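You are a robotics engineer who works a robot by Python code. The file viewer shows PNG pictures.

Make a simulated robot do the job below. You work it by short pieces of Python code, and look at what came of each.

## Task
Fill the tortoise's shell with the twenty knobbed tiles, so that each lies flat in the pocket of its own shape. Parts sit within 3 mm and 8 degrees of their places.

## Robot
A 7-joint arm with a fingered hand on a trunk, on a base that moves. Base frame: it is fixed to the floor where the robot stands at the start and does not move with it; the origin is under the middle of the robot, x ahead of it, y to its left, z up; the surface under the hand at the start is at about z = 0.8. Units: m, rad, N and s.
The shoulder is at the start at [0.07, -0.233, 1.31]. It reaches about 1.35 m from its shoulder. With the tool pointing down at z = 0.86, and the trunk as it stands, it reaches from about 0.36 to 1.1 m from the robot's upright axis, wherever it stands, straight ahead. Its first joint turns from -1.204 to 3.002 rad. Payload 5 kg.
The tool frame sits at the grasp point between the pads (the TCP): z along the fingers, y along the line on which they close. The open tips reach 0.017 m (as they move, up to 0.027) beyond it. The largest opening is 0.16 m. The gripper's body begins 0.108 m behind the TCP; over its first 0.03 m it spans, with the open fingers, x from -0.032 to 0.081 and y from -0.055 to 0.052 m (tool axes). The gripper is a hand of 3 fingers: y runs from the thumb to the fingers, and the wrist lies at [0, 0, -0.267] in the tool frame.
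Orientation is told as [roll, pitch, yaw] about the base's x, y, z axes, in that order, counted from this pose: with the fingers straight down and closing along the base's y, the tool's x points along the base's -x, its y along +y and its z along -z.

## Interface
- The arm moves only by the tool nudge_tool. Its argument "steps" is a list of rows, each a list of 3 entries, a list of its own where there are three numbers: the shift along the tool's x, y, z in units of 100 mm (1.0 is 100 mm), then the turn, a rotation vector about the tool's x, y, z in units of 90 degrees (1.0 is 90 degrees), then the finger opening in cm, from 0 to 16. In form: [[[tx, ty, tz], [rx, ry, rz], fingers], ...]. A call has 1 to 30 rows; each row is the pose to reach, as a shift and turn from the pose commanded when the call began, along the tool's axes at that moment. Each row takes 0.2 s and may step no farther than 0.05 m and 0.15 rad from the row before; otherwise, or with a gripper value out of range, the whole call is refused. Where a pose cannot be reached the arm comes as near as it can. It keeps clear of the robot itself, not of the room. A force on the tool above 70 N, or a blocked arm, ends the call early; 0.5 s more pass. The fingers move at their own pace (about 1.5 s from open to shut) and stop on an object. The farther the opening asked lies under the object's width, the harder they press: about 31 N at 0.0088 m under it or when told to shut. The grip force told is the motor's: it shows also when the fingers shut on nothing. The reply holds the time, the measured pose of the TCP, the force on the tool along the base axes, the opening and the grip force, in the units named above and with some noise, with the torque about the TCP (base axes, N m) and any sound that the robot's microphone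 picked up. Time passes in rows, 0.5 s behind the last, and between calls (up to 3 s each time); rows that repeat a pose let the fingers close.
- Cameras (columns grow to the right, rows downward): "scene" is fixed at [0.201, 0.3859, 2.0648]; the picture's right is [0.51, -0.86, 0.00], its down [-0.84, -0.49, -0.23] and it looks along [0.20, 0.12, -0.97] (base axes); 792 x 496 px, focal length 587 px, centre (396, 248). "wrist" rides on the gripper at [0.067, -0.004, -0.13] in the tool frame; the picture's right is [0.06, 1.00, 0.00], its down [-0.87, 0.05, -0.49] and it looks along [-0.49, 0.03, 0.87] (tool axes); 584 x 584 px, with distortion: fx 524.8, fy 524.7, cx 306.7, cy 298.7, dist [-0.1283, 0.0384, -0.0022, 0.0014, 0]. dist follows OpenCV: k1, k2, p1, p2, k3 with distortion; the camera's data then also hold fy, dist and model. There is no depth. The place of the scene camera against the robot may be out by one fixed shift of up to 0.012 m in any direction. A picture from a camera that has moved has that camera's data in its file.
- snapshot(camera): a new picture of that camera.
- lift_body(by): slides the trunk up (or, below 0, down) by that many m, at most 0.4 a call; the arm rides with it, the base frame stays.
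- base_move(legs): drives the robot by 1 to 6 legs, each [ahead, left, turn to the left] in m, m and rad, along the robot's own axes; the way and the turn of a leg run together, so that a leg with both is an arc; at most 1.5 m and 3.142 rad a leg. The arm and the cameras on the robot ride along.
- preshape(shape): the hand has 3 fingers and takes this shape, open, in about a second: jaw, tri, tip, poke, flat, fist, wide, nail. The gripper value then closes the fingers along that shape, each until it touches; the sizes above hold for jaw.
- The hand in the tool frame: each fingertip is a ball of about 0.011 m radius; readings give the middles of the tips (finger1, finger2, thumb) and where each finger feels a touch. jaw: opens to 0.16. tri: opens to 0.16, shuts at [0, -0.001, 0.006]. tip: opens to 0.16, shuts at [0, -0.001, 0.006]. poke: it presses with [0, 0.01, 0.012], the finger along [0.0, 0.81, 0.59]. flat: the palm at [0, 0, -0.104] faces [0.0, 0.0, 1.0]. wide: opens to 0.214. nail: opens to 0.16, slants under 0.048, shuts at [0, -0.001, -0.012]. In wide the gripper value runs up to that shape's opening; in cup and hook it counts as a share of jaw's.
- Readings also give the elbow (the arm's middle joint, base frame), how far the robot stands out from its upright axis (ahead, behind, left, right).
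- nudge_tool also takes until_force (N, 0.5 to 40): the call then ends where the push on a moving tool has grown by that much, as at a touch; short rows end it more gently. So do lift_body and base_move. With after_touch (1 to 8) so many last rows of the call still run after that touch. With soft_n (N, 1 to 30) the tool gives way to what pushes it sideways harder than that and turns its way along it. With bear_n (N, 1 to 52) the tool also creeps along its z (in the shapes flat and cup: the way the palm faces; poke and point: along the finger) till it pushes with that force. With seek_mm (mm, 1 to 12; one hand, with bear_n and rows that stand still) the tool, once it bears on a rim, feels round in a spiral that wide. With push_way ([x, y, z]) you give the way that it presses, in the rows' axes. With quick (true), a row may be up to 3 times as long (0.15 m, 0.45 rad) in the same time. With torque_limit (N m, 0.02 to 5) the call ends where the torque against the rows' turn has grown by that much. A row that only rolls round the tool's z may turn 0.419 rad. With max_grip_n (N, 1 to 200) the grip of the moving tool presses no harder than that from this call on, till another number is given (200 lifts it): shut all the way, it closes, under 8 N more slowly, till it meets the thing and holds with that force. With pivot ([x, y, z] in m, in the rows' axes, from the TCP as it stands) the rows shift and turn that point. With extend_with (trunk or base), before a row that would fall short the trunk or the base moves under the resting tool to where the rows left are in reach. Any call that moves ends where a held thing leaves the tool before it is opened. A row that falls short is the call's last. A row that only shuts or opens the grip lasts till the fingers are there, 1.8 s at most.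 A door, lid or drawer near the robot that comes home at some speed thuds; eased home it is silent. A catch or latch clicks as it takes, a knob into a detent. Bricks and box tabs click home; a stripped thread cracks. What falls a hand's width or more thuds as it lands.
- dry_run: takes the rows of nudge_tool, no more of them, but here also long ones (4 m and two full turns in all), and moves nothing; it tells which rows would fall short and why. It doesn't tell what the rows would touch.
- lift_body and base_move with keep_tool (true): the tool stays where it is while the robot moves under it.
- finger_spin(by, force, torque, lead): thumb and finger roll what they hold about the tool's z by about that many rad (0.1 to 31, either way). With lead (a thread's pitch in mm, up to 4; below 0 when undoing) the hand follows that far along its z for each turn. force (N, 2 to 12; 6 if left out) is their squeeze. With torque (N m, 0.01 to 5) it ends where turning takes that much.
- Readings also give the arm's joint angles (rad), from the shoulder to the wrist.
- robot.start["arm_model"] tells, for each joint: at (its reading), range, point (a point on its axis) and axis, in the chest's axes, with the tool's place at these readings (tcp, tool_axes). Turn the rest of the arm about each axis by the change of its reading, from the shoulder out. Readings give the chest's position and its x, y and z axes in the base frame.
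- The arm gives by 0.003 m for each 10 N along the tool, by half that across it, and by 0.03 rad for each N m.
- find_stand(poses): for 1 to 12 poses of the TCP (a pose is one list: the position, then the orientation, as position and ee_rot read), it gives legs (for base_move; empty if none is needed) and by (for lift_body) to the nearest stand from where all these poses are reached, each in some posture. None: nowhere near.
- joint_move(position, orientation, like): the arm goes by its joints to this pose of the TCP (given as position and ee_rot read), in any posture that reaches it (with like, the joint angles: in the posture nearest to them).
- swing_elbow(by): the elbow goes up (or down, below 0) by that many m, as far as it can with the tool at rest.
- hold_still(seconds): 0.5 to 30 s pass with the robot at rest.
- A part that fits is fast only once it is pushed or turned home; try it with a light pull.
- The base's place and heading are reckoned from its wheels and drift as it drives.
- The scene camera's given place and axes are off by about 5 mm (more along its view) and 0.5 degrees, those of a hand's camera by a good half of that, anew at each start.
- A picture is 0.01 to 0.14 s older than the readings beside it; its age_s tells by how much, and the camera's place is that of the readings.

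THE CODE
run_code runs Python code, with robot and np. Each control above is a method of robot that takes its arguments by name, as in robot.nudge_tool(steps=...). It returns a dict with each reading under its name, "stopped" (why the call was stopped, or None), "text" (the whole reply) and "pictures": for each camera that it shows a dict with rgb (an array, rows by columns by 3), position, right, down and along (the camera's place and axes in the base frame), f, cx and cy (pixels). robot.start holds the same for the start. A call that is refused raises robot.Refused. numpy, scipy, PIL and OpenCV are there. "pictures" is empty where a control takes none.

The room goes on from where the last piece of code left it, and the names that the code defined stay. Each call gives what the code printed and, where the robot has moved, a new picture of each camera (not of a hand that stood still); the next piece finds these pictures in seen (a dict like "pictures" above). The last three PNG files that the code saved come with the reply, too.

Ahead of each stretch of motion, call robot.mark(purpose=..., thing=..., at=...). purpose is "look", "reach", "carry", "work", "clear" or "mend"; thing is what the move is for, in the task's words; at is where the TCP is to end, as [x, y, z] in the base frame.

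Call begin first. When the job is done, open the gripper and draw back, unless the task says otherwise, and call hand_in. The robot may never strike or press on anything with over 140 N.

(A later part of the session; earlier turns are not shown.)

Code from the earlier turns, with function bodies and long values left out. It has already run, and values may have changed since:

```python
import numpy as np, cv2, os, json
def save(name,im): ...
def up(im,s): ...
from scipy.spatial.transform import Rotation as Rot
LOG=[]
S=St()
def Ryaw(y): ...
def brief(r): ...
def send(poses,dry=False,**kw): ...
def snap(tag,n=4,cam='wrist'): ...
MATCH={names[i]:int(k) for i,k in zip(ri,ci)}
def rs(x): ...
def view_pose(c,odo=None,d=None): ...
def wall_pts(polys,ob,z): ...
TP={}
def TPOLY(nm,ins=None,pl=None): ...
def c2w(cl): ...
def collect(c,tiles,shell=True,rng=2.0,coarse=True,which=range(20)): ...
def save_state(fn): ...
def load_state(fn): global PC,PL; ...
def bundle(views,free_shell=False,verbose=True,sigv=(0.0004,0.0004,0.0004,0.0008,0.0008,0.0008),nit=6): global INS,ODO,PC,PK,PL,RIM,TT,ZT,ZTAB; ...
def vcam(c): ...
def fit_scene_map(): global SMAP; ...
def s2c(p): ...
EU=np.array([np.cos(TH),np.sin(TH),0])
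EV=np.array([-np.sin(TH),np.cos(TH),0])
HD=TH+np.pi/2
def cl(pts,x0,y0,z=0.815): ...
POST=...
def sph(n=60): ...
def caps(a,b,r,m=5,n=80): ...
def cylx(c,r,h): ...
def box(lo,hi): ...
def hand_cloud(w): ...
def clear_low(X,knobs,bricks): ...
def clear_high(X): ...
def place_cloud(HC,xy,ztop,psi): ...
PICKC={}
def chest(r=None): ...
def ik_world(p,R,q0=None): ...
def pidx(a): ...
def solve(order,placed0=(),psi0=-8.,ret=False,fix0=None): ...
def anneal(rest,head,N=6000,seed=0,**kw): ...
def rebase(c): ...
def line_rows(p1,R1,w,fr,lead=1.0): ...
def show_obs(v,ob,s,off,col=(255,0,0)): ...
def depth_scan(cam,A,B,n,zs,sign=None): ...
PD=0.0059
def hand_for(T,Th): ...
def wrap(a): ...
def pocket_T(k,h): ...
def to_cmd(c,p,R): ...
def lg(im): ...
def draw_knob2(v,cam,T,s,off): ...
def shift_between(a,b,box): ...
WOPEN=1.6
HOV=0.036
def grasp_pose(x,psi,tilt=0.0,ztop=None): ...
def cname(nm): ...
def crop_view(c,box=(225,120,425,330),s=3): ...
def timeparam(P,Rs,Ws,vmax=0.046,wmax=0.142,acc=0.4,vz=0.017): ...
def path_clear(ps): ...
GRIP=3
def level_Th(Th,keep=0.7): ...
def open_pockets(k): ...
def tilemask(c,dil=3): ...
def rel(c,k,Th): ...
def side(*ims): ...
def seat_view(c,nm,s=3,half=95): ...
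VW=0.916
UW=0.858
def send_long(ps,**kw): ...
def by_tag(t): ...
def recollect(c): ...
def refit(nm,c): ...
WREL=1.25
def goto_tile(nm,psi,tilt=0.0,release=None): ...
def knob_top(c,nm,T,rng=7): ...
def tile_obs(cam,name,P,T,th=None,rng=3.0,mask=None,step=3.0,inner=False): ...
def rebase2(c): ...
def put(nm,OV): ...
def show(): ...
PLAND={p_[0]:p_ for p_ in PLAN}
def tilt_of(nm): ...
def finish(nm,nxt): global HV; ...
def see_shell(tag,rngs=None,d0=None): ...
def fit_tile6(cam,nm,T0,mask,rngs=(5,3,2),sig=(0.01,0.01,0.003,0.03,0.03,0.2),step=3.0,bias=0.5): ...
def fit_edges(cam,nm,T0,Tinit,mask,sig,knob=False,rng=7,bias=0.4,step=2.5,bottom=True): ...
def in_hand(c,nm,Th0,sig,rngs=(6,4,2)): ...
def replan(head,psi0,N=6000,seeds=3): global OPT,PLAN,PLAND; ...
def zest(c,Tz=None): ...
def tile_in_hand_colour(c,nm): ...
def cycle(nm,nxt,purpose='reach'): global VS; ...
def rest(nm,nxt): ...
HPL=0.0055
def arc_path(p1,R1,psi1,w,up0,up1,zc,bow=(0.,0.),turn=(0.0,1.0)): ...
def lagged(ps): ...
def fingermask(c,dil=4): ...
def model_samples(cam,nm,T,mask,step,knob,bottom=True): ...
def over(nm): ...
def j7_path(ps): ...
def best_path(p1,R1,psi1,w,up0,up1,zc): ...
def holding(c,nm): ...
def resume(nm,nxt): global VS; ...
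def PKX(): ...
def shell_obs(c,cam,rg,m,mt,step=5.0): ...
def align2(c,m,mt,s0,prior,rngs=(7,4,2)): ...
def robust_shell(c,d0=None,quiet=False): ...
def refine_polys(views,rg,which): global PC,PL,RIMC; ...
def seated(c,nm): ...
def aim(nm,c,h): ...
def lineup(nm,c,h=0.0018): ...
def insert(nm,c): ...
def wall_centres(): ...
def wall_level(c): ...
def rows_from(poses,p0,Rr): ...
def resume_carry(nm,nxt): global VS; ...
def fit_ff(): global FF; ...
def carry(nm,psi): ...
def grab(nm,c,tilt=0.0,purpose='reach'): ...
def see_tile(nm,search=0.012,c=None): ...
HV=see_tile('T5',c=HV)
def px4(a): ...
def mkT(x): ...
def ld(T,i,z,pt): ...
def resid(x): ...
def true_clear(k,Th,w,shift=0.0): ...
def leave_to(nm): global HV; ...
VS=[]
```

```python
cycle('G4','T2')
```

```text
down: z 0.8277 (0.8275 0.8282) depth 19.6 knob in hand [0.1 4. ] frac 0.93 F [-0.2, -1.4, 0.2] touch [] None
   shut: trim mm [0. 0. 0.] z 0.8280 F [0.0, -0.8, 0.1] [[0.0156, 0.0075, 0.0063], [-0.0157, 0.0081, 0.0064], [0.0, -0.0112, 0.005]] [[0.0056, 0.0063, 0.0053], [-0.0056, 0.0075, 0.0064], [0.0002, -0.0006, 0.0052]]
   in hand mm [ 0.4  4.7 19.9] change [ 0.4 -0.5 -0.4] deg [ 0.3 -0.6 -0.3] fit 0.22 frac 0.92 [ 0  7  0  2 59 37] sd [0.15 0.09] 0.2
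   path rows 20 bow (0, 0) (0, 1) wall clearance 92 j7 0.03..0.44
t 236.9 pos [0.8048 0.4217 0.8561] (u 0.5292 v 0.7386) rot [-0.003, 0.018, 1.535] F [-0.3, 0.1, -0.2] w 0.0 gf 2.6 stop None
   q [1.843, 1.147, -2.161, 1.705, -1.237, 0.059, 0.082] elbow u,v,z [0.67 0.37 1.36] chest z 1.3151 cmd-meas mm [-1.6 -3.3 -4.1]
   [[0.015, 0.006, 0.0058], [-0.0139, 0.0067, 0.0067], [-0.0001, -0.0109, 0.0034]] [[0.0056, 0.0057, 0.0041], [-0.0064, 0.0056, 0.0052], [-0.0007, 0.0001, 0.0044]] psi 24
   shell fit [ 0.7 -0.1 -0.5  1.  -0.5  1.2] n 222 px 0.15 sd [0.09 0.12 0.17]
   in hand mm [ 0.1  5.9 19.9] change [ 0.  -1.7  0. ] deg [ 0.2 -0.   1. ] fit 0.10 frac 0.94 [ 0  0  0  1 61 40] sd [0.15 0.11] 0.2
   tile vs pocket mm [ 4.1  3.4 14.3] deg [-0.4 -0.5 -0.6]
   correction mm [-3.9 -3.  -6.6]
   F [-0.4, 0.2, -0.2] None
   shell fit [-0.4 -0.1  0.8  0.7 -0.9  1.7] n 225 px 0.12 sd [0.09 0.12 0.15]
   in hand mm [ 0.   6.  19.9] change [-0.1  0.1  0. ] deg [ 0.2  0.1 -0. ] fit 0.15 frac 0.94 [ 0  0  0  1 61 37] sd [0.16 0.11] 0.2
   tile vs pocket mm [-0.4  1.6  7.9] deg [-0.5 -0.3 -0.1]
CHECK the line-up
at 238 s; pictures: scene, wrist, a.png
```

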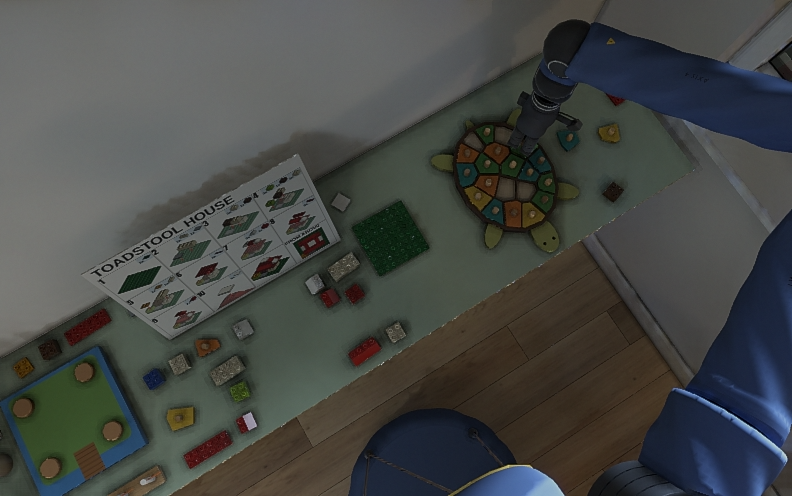

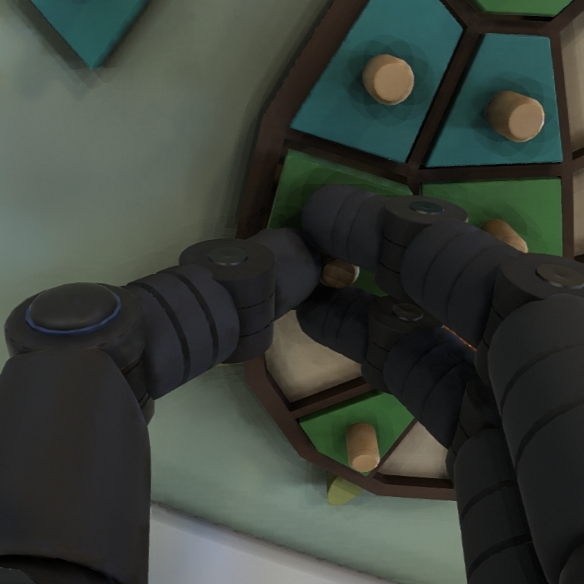

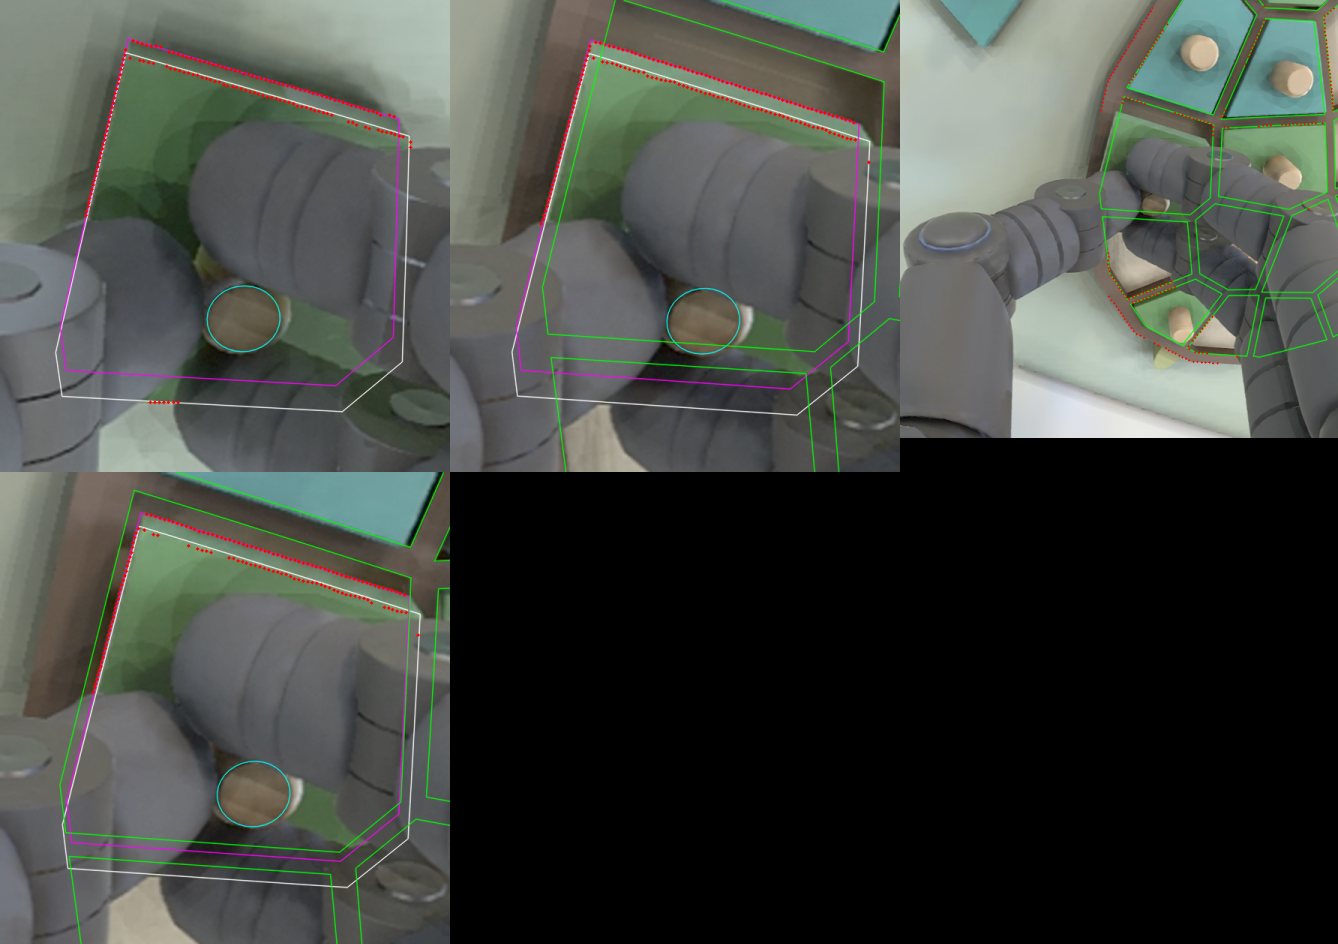

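```python
def straight_in(nm,nxt):
    global VS
    VS=[]
    try:
        IN=insert(nm,S.OV); VS.append(IN['vis']); S.IN=IN; S.dlast=IN['d']
        if IN['rel'][2]>1.3: print('NOT DOWN'); return
        finish(nm,nxt)
    finally: show()
straight_in('G4','T2')
```

```text
last move mm [ 0.4 -1.5 -8.4]
t 238.9 pos [0.8019 0.4181 0.8417] (u 0.5282 v 0.7340) rot [-0.001, 0.019, 1.542] F [2.9, -1.9, 5.6] w 0.0 gf 2.5 stop None
   q [1.82, 1.15, -2.161, 1.712, -1.218, 0.044, 0.079] elbow u,v,z [0.67 0.37 1.36] chest z 1.3152 cmd-meas mm [ 0.3  0.4 -2.4]
   [[0.015, 0.006, 0.0058], [-0.0139, 0.0067, 0.0067], [-0.0001, -0.0109, 0.0034]] [[0.0055, 0.0053, 0.0038], [-0.0053, 0.0062, 0.0039], [-0.0039, -0.0068, 0.0128]]
   shell fit [ 1.6 -0.1 -0.4 -1.  -0.   0.4] n 237 px 0.11 sd [0.07 0.12 0.14]
   tile vs pocket mm [-0.5 -0.2  0.1] deg [-0.4 -0.4 -0.1] pressed extra 0.5
   path rows 8 bow (0, 0) (0, 1) wall clearance 124 j7 -0.06..0.09
   released: F [-0.2, -0.8, 5.3] w 0.0149 [[0.0153, 0.0172, 0.006], [-0.0152, 0.0172, 0.005], [-0.0003, -0.0171, 0.004]] [None, [-0.0213, 0.0141, 0.0174], [-0.008, -0.0199, 0.0183]]
   shell fit [ 0.8  0.5 -0.3  1.4  0.1  0.6] n 285 px 0.12 sd [0.08 0.11 0.13]
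   seat G4 knob top off mm (array([-0.5,  0.5]), 52, 0.22) colour 0.89
t 241.9 pos [0.8784 0.3377 0.8647] (u 0.6327 v 0.6966) rot [0.0, -0.008, 1.498] F [0.5, -0.1, -0.2] w 0.0154 gf 0.0 stop None
   q [1.916, 1.3, -2.192, 1.655, -1.271, 0.059, -0.082] elbow u,v,z [0.7  0.29 1.35] chest z 1.311 cmd-meas mm [ 0.   0.3 -0.1]
   stands out v 0.767
T2 seen; vs map mm/mrad [-0.6 -1.5 -5.3] dz 1.2 fit px 0.21 frac 0.93 [18  3 37 21 35] knob [-0.1  0. ] hand-goal [-0.4 -1.2 -0.4]
   ok True
at 242 s; pictures: scene, wrist, a.png
```

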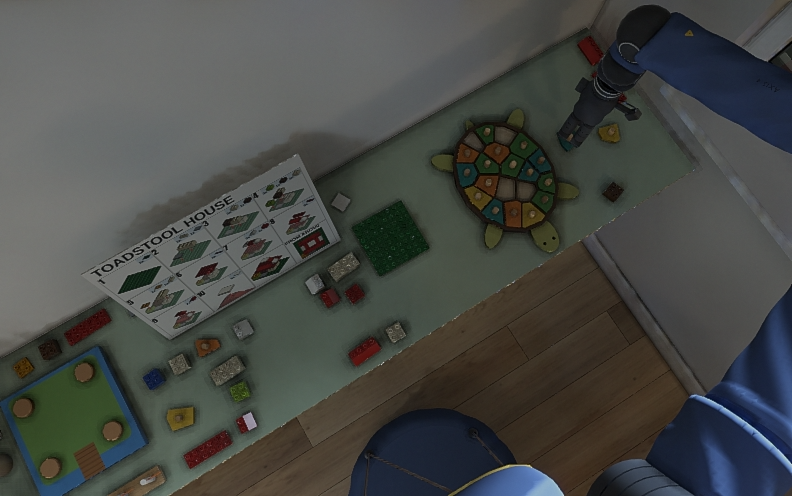

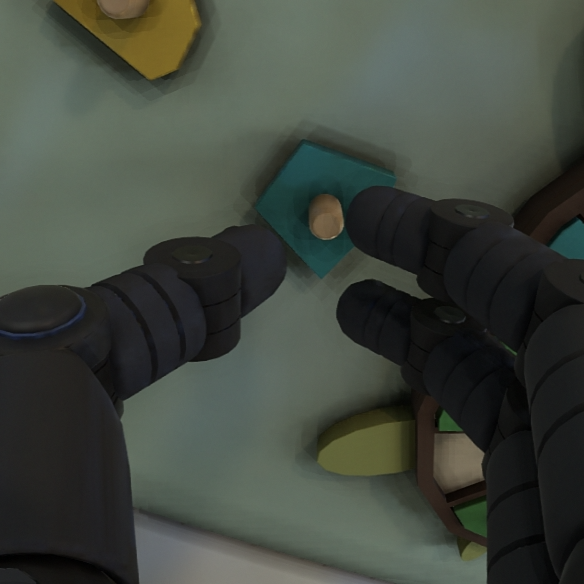

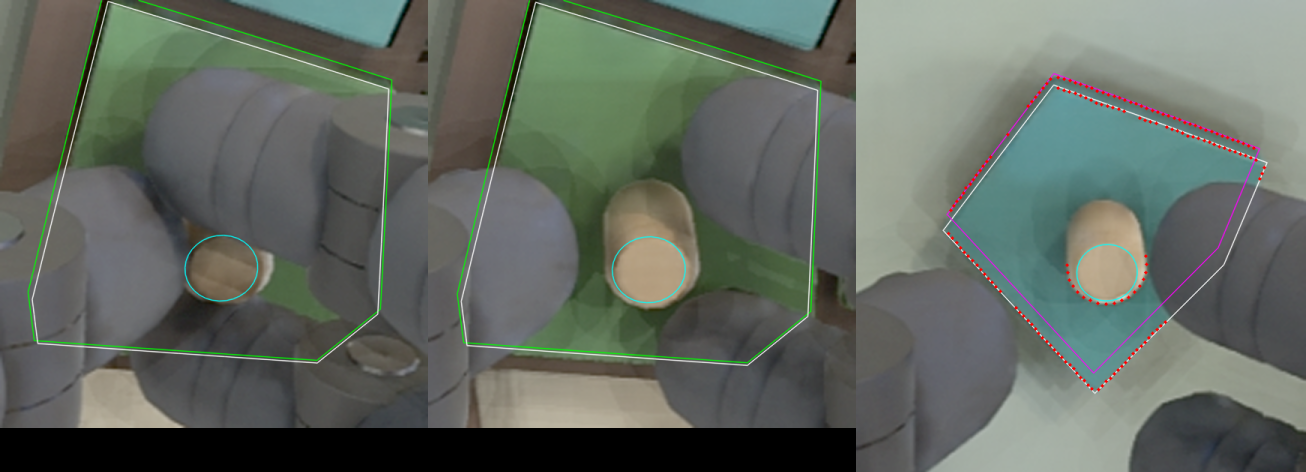

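```python
cycle('T2','Y1')
```

```text
down: z 0.8288 (0.8287 0.8284) depth 21.5 knob in hand [-1.6  3.2] frac 0.98 F [0.4, 0.5, 0.5] touch [] None
   shut: trim mm [ 0.   0.  -0.9] z 0.8282 F [1.0, 1.6, 3.1] [[0.0155, 0.0074, 0.0072], [-0.0147, 0.0101, 0.0069], [0.0004, -0.0112, 0.0049]] [[0.0064, 0.0075, 0.007], [-0.0068, 0.0079, 0.0072], [0.0019, -0.0071, 0.0132]]
   in hand mm [-0.6  5.2 21.1] change [0.2 0.4 0.2] deg [-0.   0.  -0.7] fit 0.20 frac 0.97 [ 5  0 27 39  4] sd [0.18 0.09] 0.4
   path rows 21 bow (0, 0) (0, 1) wall clearance 71 j7 -0.08..2.55
t 248.8 pos [0.7932 0.4618 0.8522] (u 0.5008 v 0.7692) rot [-0.003, -0.004, -0.818] F [0.5, -1.0, 0.2] w 0.0001 gf 2.8 stop None
   q [1.733, 1.108, -2.007, 1.676, -1.281, 0.035, 2.456] elbow u,v,z [0.66 0.39 1.34] chest z 1.3127 cmd-meas mm [-1.4 -0.7  1. ]
   [[0.0142, 0.006, 0.0054], [-0.0147, 0.0078, 0.0052], [0.0009, -0.0084, 0.0031]] [[0.0059, 0.0076, 0.0041], [-0.0052, 0.0066, 0.0056], [0.0004, 0.0007, 0.0044]] psi -110
   shell fit [ 1.9  1.8 -0.7  0.6 -0.3  0.3] n 225 px 0.13 sd [0.08 0.09 0.17]
   in hand mm [-0.5  7.4 21.1] change [-0.1 -0.2  0. ] deg [-0.1 -0.3 -4.1] fit 0.11 frac 1.00 [ 0  0 47 33  0] sd [0.17 0.07] 0.3
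   tile vs pocket mm [ 0.3 -0.5 10.8] deg [-0.2 -0.1  3.7]
   correction mm [-0.4  0.7 -3.1]
   F [-0.5, 0.2, -0.1] None
   shell fit [ 0.1  1.4  0.4 -0.4  0.5 -0.2] n 222 px 0.10 sd [0.07 0.09 0.14]
   in hand mm [-0.8  7.5 21.1] change [-0.2  0.1 -0. ] deg [-0.1  0.1 -0.1] fit 0.15 frac 0.99 [ 0  0 39 33  0] sd [0.18 0.08] 0.3
   tile vs pocket mm [0.9 0.5 7.6] deg [ 0.2 -0.2  0.3]
   last move mm [-0.9 -0.6 -8.6]
t 251.1 pos [0.7912 0.4617 0.841 ] (u 0.4991 v 0.7682) rot [0.002, -0.006, -0.875] F [-0.4, 0.5, 0.8] w 0.0001 gf 3.5 stop None
   q [1.709, 1.108, -1.998, 1.674, -1.265, 0.019, 2.515] elbow u,v,z [0.66 0.4  1.34] chest z 1.3127 cmd-meas mm [ 0.9  0.  -0.7]
   [[0.0142, 0.006, 0.0054], [-0.0149, 0.0073, 0.0063], [0.0009, -0.0084, 0.0031]] [[0.0069, 0.0066, 0.0056], [-0.006, 0.0066, 0.0045], [0.0021, -0.0055, 0.0119]]
   shell fit [ 1.5  0.8 -0.5 -0.8  0.2  0.9] n 231 px 0.13 sd [0.07 0.08 0.13]
   tile vs pocket mm [-0.4 -0.8 -1. ] deg [ 0.2 -0.1  0.4] pressed extra 1.0
   path rows 10 bow (0, 0) (0, 1) wall clearance 67 j7 1.57..2.51
   released: F [0.2, 0.3, 2.9] w 0.014 [[0.0145, 0.0175, 0.0061], [-0.0155, 0.0161, 0.005], [0.0003, -0.0183, 0.0048]] [[0.0157, 0.0152, 0.0174], [-0.0085, 0.0149, 0.0178], [-0.0013, -0.0196, 0.0175]]
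   shell fit [ 1.4  1.5 -0.5 -0.6 -0.2  1. ] n 229 px 0.13 sd [0.07 0.08 0.13]
   seat T2 knob top off mm (array([-0. ,  0.2]), 53, 0.41) colour 0.71
t 254.3 pos [0.9365 0.2577 0.8645] (u 0.7206 v 0.6513) rot [-0.006, 0.001, -0.335] F [0.3, -0.2, -0.1] w 0.0153 gf 0.0 stop None
   q [1.848, 1.408, -2.075, 1.557, -1.344, 0.045, 1.559] elbow u,v,z [0.71 0.23 1.33] chest z 1.3117 cmd-meas mm [0.9 2.3 0.1]
   stands out v 0.741
Y1 seen; vs map mm/mrad [-1.4 -2.3  1.4] dz 1.7 fit px 0.24 frac 0.97 [35 14  9 14 30 11] knob [0. 0.] hand-goal [-0.9 -3.3 -0.1]
   ok True
at 254 s; pictures: scene, wrist, a.png
```

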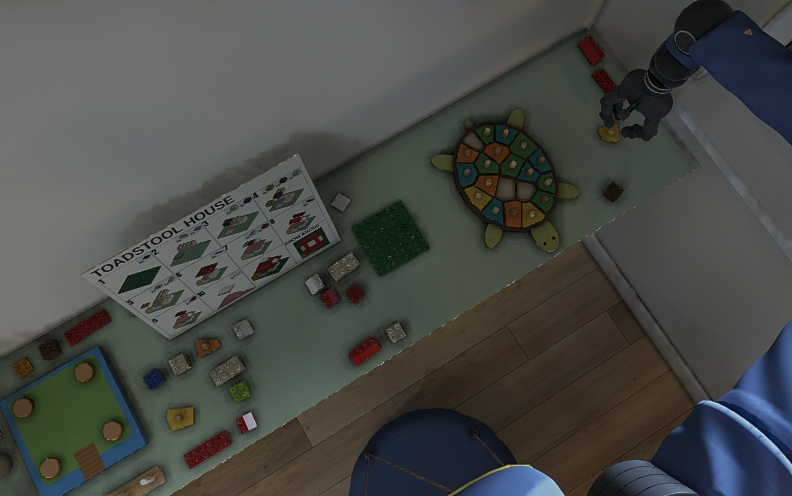

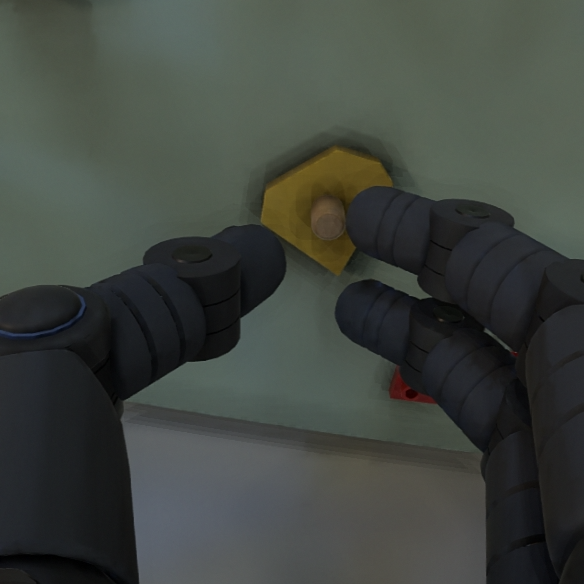

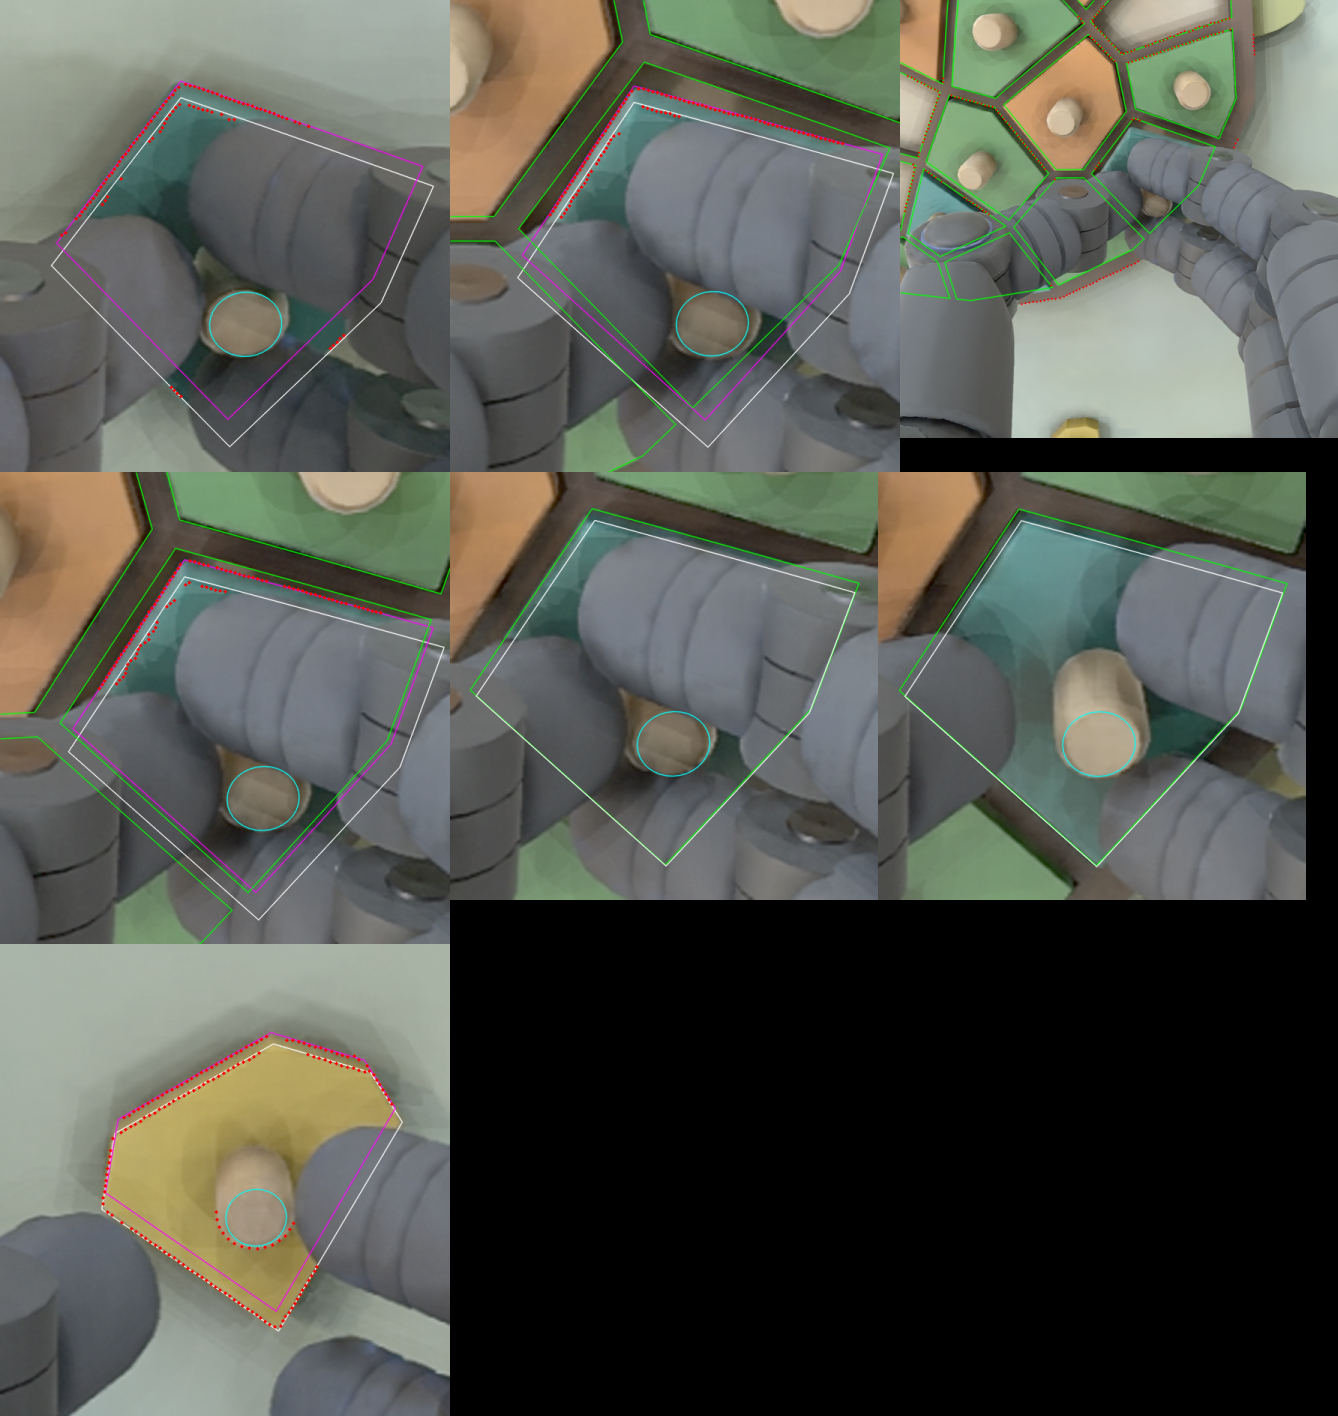

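```python
print(type(LOG), len(LOG))
for c in LOG:
    if isinstance(c,dict) and str(c.get('tag','')).startswith('hover_'):
        r=c['r']; e=np.array(r['elbow']); p=np.array(r['position'])
        print(c['tag'],'tcp u,v %.3f %.3f'%(p@EU,p@EV),'elbow u,v,z %.2f %.2f %.2f'%(e@EU,e@EV,e[2]),np.round(r.get('joints',r.get('joint angles',[0])),2) if 1 else '')
for n in ('O5','Y4'): p=np.r_[TP[n][:2],0]; print(n,p@EU,p@EV,PICKC[n][pidx(PLAND[n][2])])
print(POST,VW,UW); print(S.r.keys())
```

```text
<class 'list'> 131
hover_O4 tcp u,v 0.275 0.644 elbow u,v,z 0.61 0.45 1.41 [ 1.9   0.95 -2.21  2.17 -1.16 -0.05  1.28]
hover_T4 tcp u,v 0.195 0.822 elbow u,v,z 0.50 0.57 1.38 [ 1.77  0.68 -2.06  1.77 -1.18  0.07  1.03]
hover_O3 tcp u,v 0.268 0.864 elbow u,v,z 0.53 0.55 1.38 [ 1.77  0.74 -2.07  1.67 -1.16  0.07  0.89]
hover_O1 tcp u,v 0.711 0.778 elbow u,v,z 0.67 0.37 1.36 [ 1.86  1.15 -2.22  1.3  -1.23  0.2  -1.38]
hover_G5 tcp u,v -0.192 0.587 elbow u,v,z 0.19 0.68 1.37 [ 1.68  0.09 -1.9   2.04 -1.24 -0.04  1.43]
hover_Y2 tcp u,v 0.150 0.587 elbow u,v,z 0.53 0.54 1.39 [ 1.8   0.76 -2.1   2.32 -1.18 -0.14 -1.5 ]
hover_G1 tcp u,v 0.627 0.822 elbow u,v,z 0.65 0.41 1.36 [ 1.8   1.06 -2.14  1.35 -1.23  0.18  0.11]
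hover_G6 tcp u,v -0.434 0.781 elbow u,v,z -0.04 0.65 1.35 [ 1.67 -0.33 -1.93  1.14 -1.24  0.24  2.51]
hover_O2 tcp u,v 0.631 0.611 elbow u,v,z 0.72 0.21 1.32 [ 1.85  1.46 -2.07  1.82 -1.36 -0.03  2.25]
hover_Y3 tcp u,v 0.034 0.589 elbow u,v,z 0.43 0.62 1.37 [ 1.72  0.52 -1.99  2.28 -1.23 -0.13  1.44]
hover_G5 tcp u,v -0.195 0.594 elbow u,v,z 0.19 0.68 1.37 [ 1.69  0.09 -1.89  2.03 -1.25 -0.03  1.19]
hover_G3 tcp u,v -0.122 0.691 elbow u,v,z 0.27 0.67 1.38 [ 1.72  0.23 -1.96  1.92 -1.2   0.02 -1.53]
hover_T1 tcp u,v 0.715 0.862 elbow u,v,z 0.64 0.43 1.34 [ 1.72  1.03 -2.07  1.08 -1.22  0.24  0.09]
hover_G2 tcp u,v 0.266 0.758 elbow u,v,z 0.57 0.51 1.39 [ 1.8   0.84 -2.1   1.92 -1.19  0.02 -1.76]
hover_T5 tcp u,v 0.251 0.545 elbow u,v,z 0.63 0.44 1.38 [ 1.84  1.   -2.16  2.4  -1.23 -0.16 -1.08]
hover_T3 tcp u,v 0.727 0.558 elbow u,v,z 0.73 0.14 1.31 [ 1.83  1.6  -2.    1.71 -1.4  -0.04  0.22]
hover_G4 tcp u,v -0.092 0.617 elbow u,v,z 0.29 0.67 1.38 [ 1.71  0.27 -1.96  2.11 -1.2  -0.06  0.44]
hover_T2 tcp u,v 0.633 0.697 elbow u,v,z 0.70 0.29 1.35 [ 1.92  1.3  -2.19  1.66 -1.27  0.06 -0.08]
hover_Y1 tcp u,v 0.721 0.651 elbow u,v,z 0.71 0.23 1.33 [ 1.85  1.41 -2.08  1.56 -1.34  0.04  1.56]
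O5 -0.2998163740605354 0.7067179852529897 [0.006239   0.03258036]
Y4 -0.41196212740853455 0.6032913396984472 [1.         0.12202319]
{'u0': np.float64(-0.3678722116208419), 'u1': np.float64(0.06083598080271429), 'v0': np.float64(0.7594571389886996), 'v1': np.float64(0.867911263291898), 'h': 0.27} 0.916 0.858
dict_keys(['stopped', 'text', 'clock', 'position', 'ee_rot', 'wrist_force', 'moment', 'width', 'grasp_force', 'shape', 'fingertips', 'joint angles', 'elbow', "joints allow a turn about the tool's z of", 'trunk travel left (down, up)', 'robot x, y, heading', 'stands out', 'chest position', 'chest axes', 'pictures'])
at 254 s; pictures: none, as the robot has not moved
```

```python
cycle('Y1','O5')
```

```text
down: z 0.8292 (0.8298 0.8287) depth 21.3 knob in hand [-0.3  3.4] frac 0.96 F [-0.2, -0.2, 1.1] touch [] None
   shut: trim mm [ 0.   0.  -1.3] z 0.8277 F [-0.3, -0.6, -0.5] [[0.0144, 0.0086, 0.0057], [-0.0142, 0.0085, 0.0059], [0.0, -0.0175, 0.0048]] [[0.0069, 0.0061, 0.0092], [-0.006, 0.0071, 0.0055], [-0.0065, -0.0197, 0.0189]]
   in hand mm [-0.2  4.8 20.7] change [-0.1 -0.1  0.3] deg [ 0.1  0.2 -0.5] fit 0.13 frac 0.98 [10  8  3 24 44  0] sd [0.17 0.09] 0.3
   path rows 14 bow (0, 0) (0, 1) wall clearance 88 j7 0.86..1.57
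t 257.5 pos [0.9369 0.2603 0.8291] (u 0.7198 v 0.6538) rot [-0.006, 0.004, -0.335] F [-0.4, -0.2, -0.4] w 0.0038 gf 3.1 stop stopped in row 2: the held thing left the tool; the commanded pose is now the measured one
   q [1.754, 1.391, -2.059, 1.534, -1.269, 0.04, 1.559] elbow u,v,z [0.72 0.25 1.33] chest z 1.3161 cmd-meas mm [0. 0. 0.]
   [[0.0144, 0.0086, 0.0057], [-0.0158, 0.0085, 0.0056], [0.0001, -0.0136, 0.0047]] [[0.0053, 0.0054, 0.0053], [-0.0063, 0.0062, 0.0062], None] psi -11
   shell fit [-0.2  0.5 -0.4  0.3  0.3 -0.4] n 0 px nan sd [2.  2.  0.9]
   in hand mm [-0.6  4.3 20.7] change [-0.4 -3.3  0. ] deg [ 0.3  0.  -1.6] fit 0.09 frac 0.93 [ 4  8  1 23 44  0] sd [0.17 0.1 ] 0.3
   tile vs pocket mm [232.1 -98.1 -11.7] deg [ -0.4   0.1 -70.1]
CHECK the view
at 258 s; pictures: scene, wrist, a.png
```

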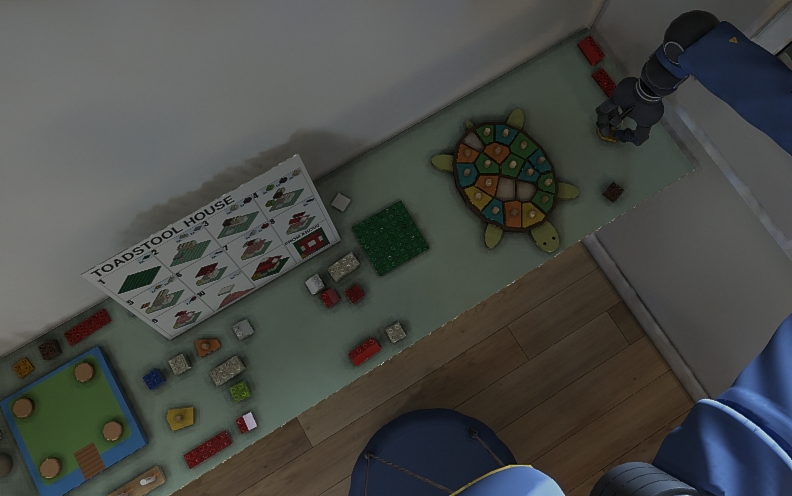

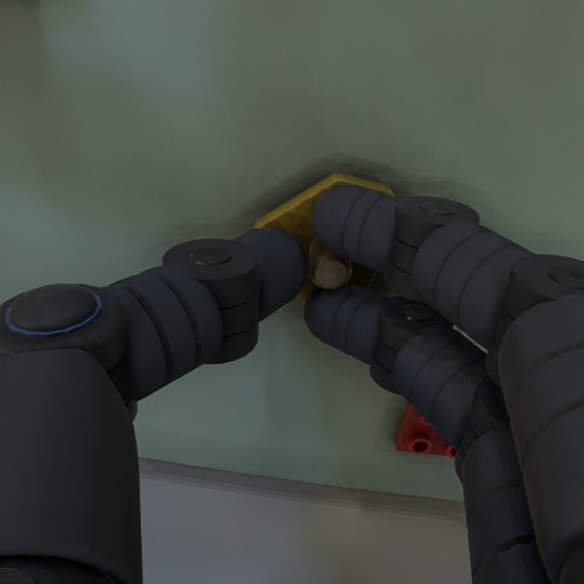

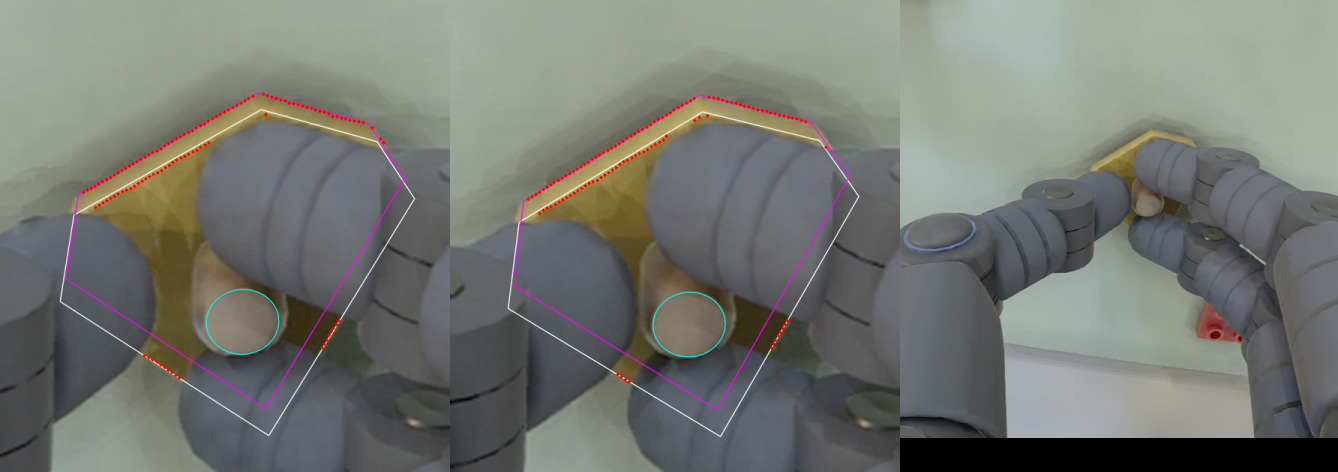

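```python
def psi_now(ref):
    a=Rot.from_matrix(S.Rc@Ryaw(HD+ref).T).as_rotvec()[2]; return ref+a
S.psi=psi_now(np.radians(PLAND['Y1'][2])); print(np.degrees(S.psi))
robot.mark(purpose='mend',thing=cname('Y1'),at=[float(a) for a in S.pc])
r=send([(S.pc.copy(),S.Rc,0.0)],max_grip_n=GRIP); brief(r); print(r['fingertips'],r.get('touch'))
g=snap('grip_Y1',4)
S.Th=in_hand(g,'Y1',S.Th,(0.003,0.003,0.0005,0.008,0.008,0.1),(10,6,3,2)); print('z',zest(g)); VS=[g['vis']]; show()
```

```text
-82.46948445235778
t 257.8 pos [0.9359 0.2595 0.8307] (u 0.7192 v 0.6526) rot [-0.006, 0.004, -0.336] F [-0.2, 0.1, 0.0] w 0.0038 gf 2.8 stop None
   q [1.756, 1.393, -2.059, 1.536, -1.269, 0.04, 1.56] elbow u,v,z [0.71 0.24 1.32] chest z 1.3161 cmd-meas mm [ 1.   0.8 -1.6]
[[0.0144, 0.0086, 0.0057], [-0.0158, 0.0085, 0.0056], [0.0001, -0.0136, 0.0047]] [[0.0065, 0.0056, 0.006], [-0.0061, 0.0057, 0.0054], None]
   in hand mm [-0.6  4.3 20.7] change [-0. -0.  0.] deg [ 0.1 -0.  -0. ] fit 0.10 frac 0.97 [ 4  8  3 24 44  0] sd [0.17 0.1 ] 0.3
z 0.8304105318807811
at 258 s; pictures: scene, wrist, a.png
```

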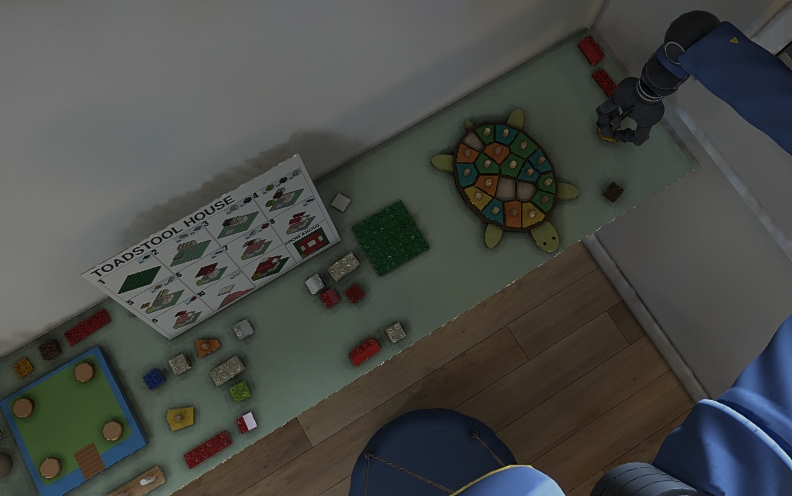

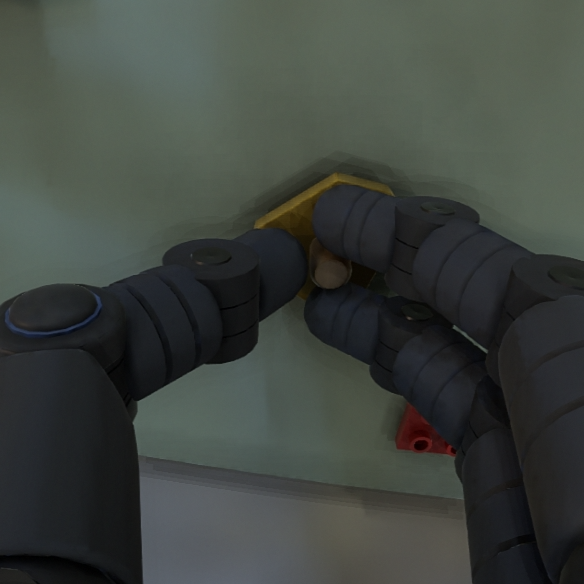

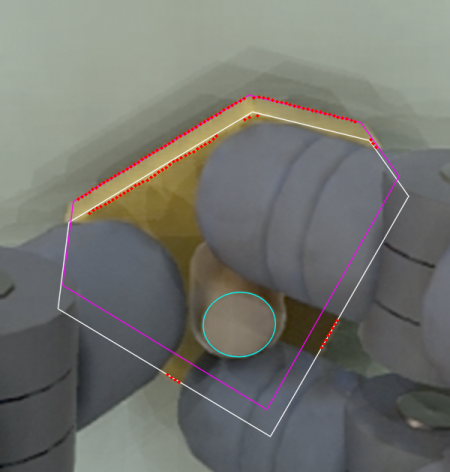

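```python
r=send([(S.pc.copy(),S.Rc,0.0)]*2,max_grip_n=4.5); brief(r); print(r['fingertips'],r.get('touch'))
g=snap('grip_Y1',4)
S.Th=in_hand(g,'Y1',S.Th,(0.003,0.003,0.0005,0.008,0.008,0.1),(10,6,3,2)); print('z',zest(g)); VS=[g['vis']]; show()
```

```text
t 258.7 pos [0.936  0.2597 0.8304] (u 0.7192 v 0.6529) rot [-0.006, 0.004, -0.336] F [0.5, -0.8, -0.3] w 0.0016 gf 3.6 stop None
   q [1.756, 1.391, -2.059, 1.536, -1.269, 0.04, 1.56] elbow u,v,z [0.71 0.25 1.33] chest z 1.3161 cmd-meas mm [ 0.9  0.6 -1.3]
[[0.0146, 0.007, 0.0046], [-0.0158, 0.0085, 0.0056], [0.0002, -0.0134, 0.0043]] [[0.0058, 0.0048, 0.0058], [-0.0065, 0.0064, 0.0061], [-0.0006, -0.0016, 0.0044]]
   in hand mm [-0.5  4.  20.8] change [ 0.1 -0.3  0.1] deg [ 0.1  0.  -1.9] fit 0.10 frac 0.96 [ 0  8  4 24 44  0] sd [0.17 0.11] 0.3
z 0.8301051443729877
at 259 s; pictures: scene, wrist, a.png
```

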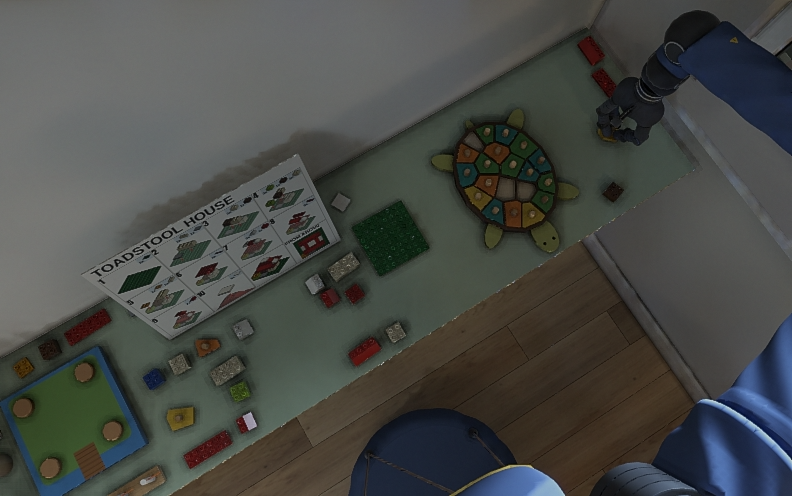

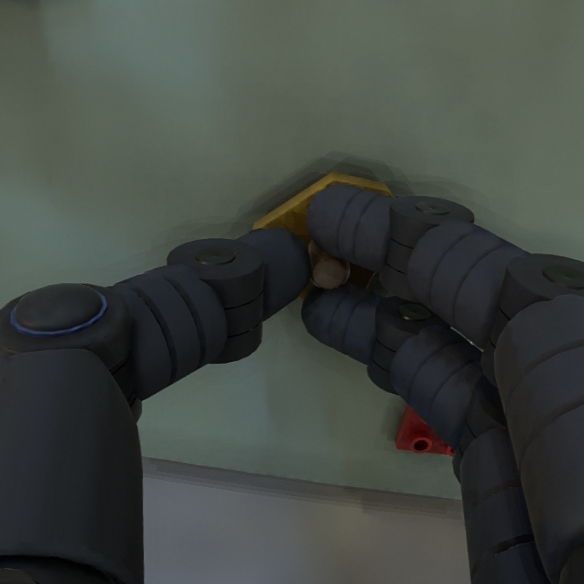

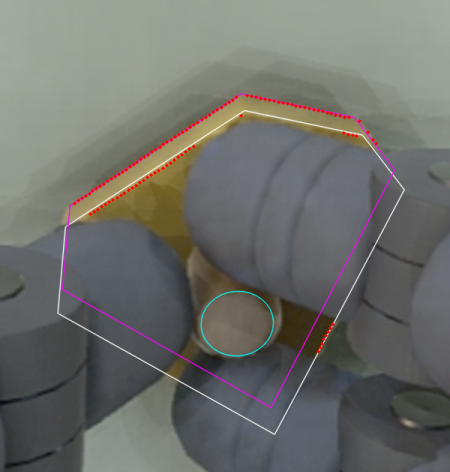

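```python
S.Th0=(S.Th[0].copy(),S.Th[1].copy()); rebase2(g)
for y in (0.004,0.008): print(true_clear(13,(S.Th[0],np.array([-0.0003,y,S.Th[1][2]])),0.0), true_clear(13,(S.Th[0],np.array([-0.0003,0.004,S.Th[1][2]])),0.0125))
p1,R1=hand_for(pocket_T(13,HPL),S.Th); print(np.degrees(Rot.from_matrix(R1@Ryaw(HD).T).as_rotvec()))
```

```text
{1: np.float64(24.6), 0: np.float64(16.0), 2: np.float64(15.0), 18: np.float64(32.5), 11: np.float64(38.8), 12: np.float64(11.7), 19: np.float64(16.6)} {1: np.float64(24.7), 0: np.float64(16.2), 2: np.float64(12.1), 18: np.float64(32.6), 11: np.float64(37.1), 12: np.float64(7.5), 19: np.float64(19.9)}
{1: np.float64(24.5), 0: np.float64(16.1), 2: np.float64(17.2), 18: np.float64(32.1), 11: np.float64(37.6), 12: np.float64(9.2), 19: np.float64(13.7)} {1: np.float64(24.7), 0: np.float64(16.2), 2: np.float64(12.1), 18: np.float64(32.6), 11: np.float64(37.1), 12: np.float64(7.5), 19: np.float64(19.9)}
[  0.118237     0.15503588 -14.28359286]
at 259 s; pictures: none, as the robot has not moved
```

```python
def carry(nm,psi,ymin=0.0070,**kw):
    k=MATCH[nm]; t=S.Th[1].copy(); t[1]=max(t[1],ymin); t[0]=0.5*t[0]-0.0001; S.Th=(S.Th[0],t); p1,R1=hand_for(pocket_T(k,HPL),S.Th); p1[:2]-=FF[:2]+R1[:2,:2]@FF[2:]
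    ps,psi1=best_path(p1,R1,psi,0.0,0.026,0.017,p1[2]-HPL+0.036)
    robot.mark(purpose='carry',thing=cname(nm),at=[float(a) for a in p1-[0,0,HPL+PD]])
    r=send_long(ps,**kw); S.psi=psi_now(S.psi) if r['stopped'] else psi1; S.goal=(p1,R1); brief(r); print('  ',r['fingertips'],r.get('touch'),'psi %.0f'%np.degrees(psi1)); return r
def rest(nm,nxt,**kw):
    r=carry(nm,np.radians(PLAND[nm][3]),**kw)
    if r['stopped']: print('CARRY STOPPED'); return
    S.OV=over(nm); VS.extend([S.OV['vis'],S.OV['vis2']])
    if not holding(S.OV,nm): return
    if put(nm,S.OV) is None: return
    finish(nm,nxt)
VS=[]
try: rest('Y1','O5',ymin=0.005,max_grip_n=3.5)
finally:
    if VS: show()
```

```text
path rows 13 bow (0, 0) (0, 1) wall clearance 88 j7 0.92..1.56
t 261.9 pos [0.7101 0.3588 0.8544] (u 0.4729 v 0.6398) rot [0.004, -0.005, 0.857] F [0.2, 0.6, 0.2] w 0.0002 gf 3.7 stop None
   q [1.77, 1.29, -2.053, 1.998, -1.279, -0.075, 0.909] elbow u,v,z [0.7  0.3  1.34] chest z 1.3226 cmd-meas mm [ 0.5 -1.2 -1.6]
   [[0.0148, 0.0052, 0.006], [-0.0147, 0.0051, 0.0062], [-0.0005, -0.0094, 0.0044]] None psi -14
   shell fit [ 0.5 -0.  -1.1 -1.2  0.1  0.8] n 244 px 0.14 sd [0.11 0.11 0.2 ]
   in hand mm [-1.4  4.4 20.8] change [-1.  -0.6 -0. ] deg [-0.  -0.   0.3] fit 0.18 frac 0.68 [ 0  4  0 16 32  0] sd [0.22 0.19] 0.8
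   tile vs pocket mm [ 0.7  1.6 11.7] deg [ 0.3 -0.2 -0.2]
   NOT HELD? colour 0.00 []
at 262 s; pictures: scene, wrist, a.png
```

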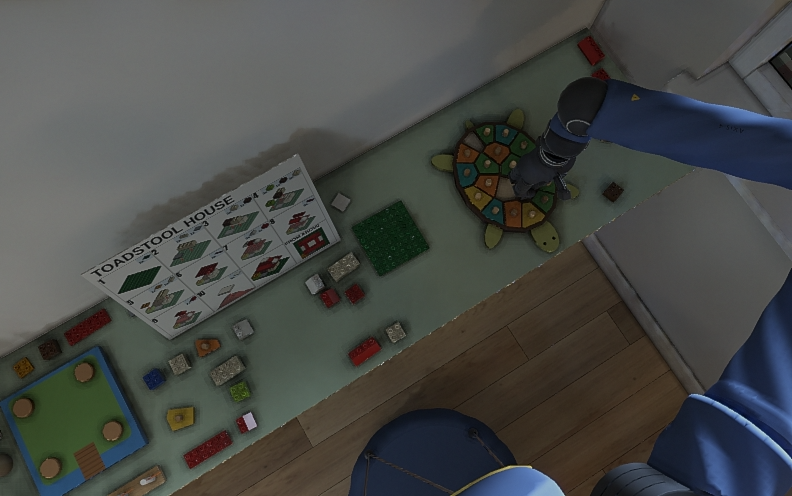

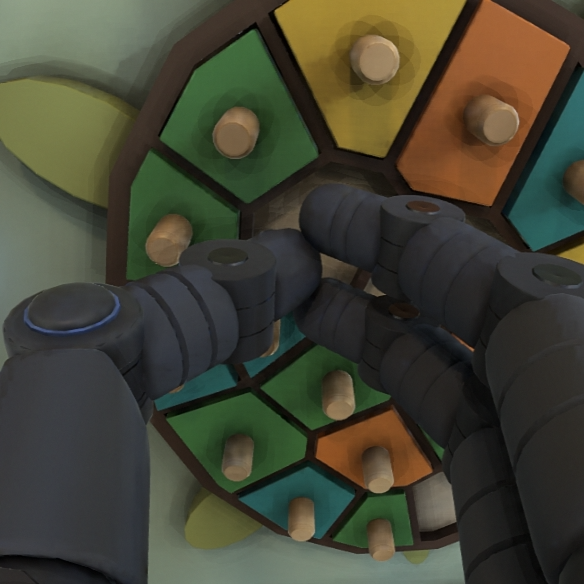

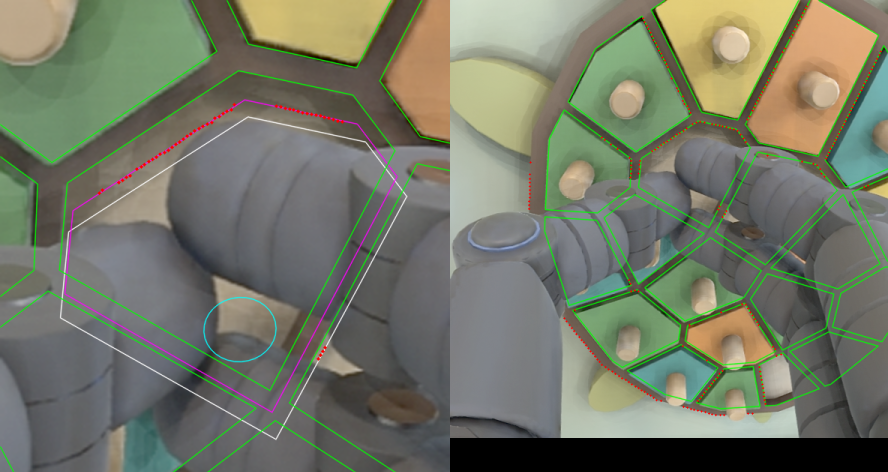

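```python
print(S.r['text'])
sc=snap('scene_lost',4,'scene') if True else None
im=sc['rgb']; save('a.png',up(lg(im[40:280,420:740]),4))
```

```text
clock: 261.9
position: [0.7101, 0.3588, 0.8544]
ee_rot: [0.004, -0.005, 0.857]
wrist_force: [0.2, 0.6, 0.2]
moment: [-0.01, -0.01, -0.01]
width: 0.0002
grasp_force: 3.7
shape: tri
fingertips: [[0.0148, 0.0052, 0.006], [-0.0147, 0.0051, 0.0062], [-0.0005, -0.0094, 0.0044]]
joint angles: [1.77, 1.29, -2.053, 1.998, -1.279, -0.075, 0.909]
elbow: [0.7592, -0.0476, 1.3416]
joints allow a turn about the tool's z of: [2.094, -3.84]
trunk travel left (down, up): [-0.708, 0.232]
robot x, y, heading: [-0.035, 0.082, 1.082]
stands out: [0.664, 0.28, 0.28, 0.862]
chest position: [-0.0264, 0.0843, 1.3226]
chest axes: [[0.4695, 0.8829, -0.0031], [-0.8829, 0.4695, 0.0058], [0.0066, 0.0, 1.0]]
at 262 s; pictures: a.png
```

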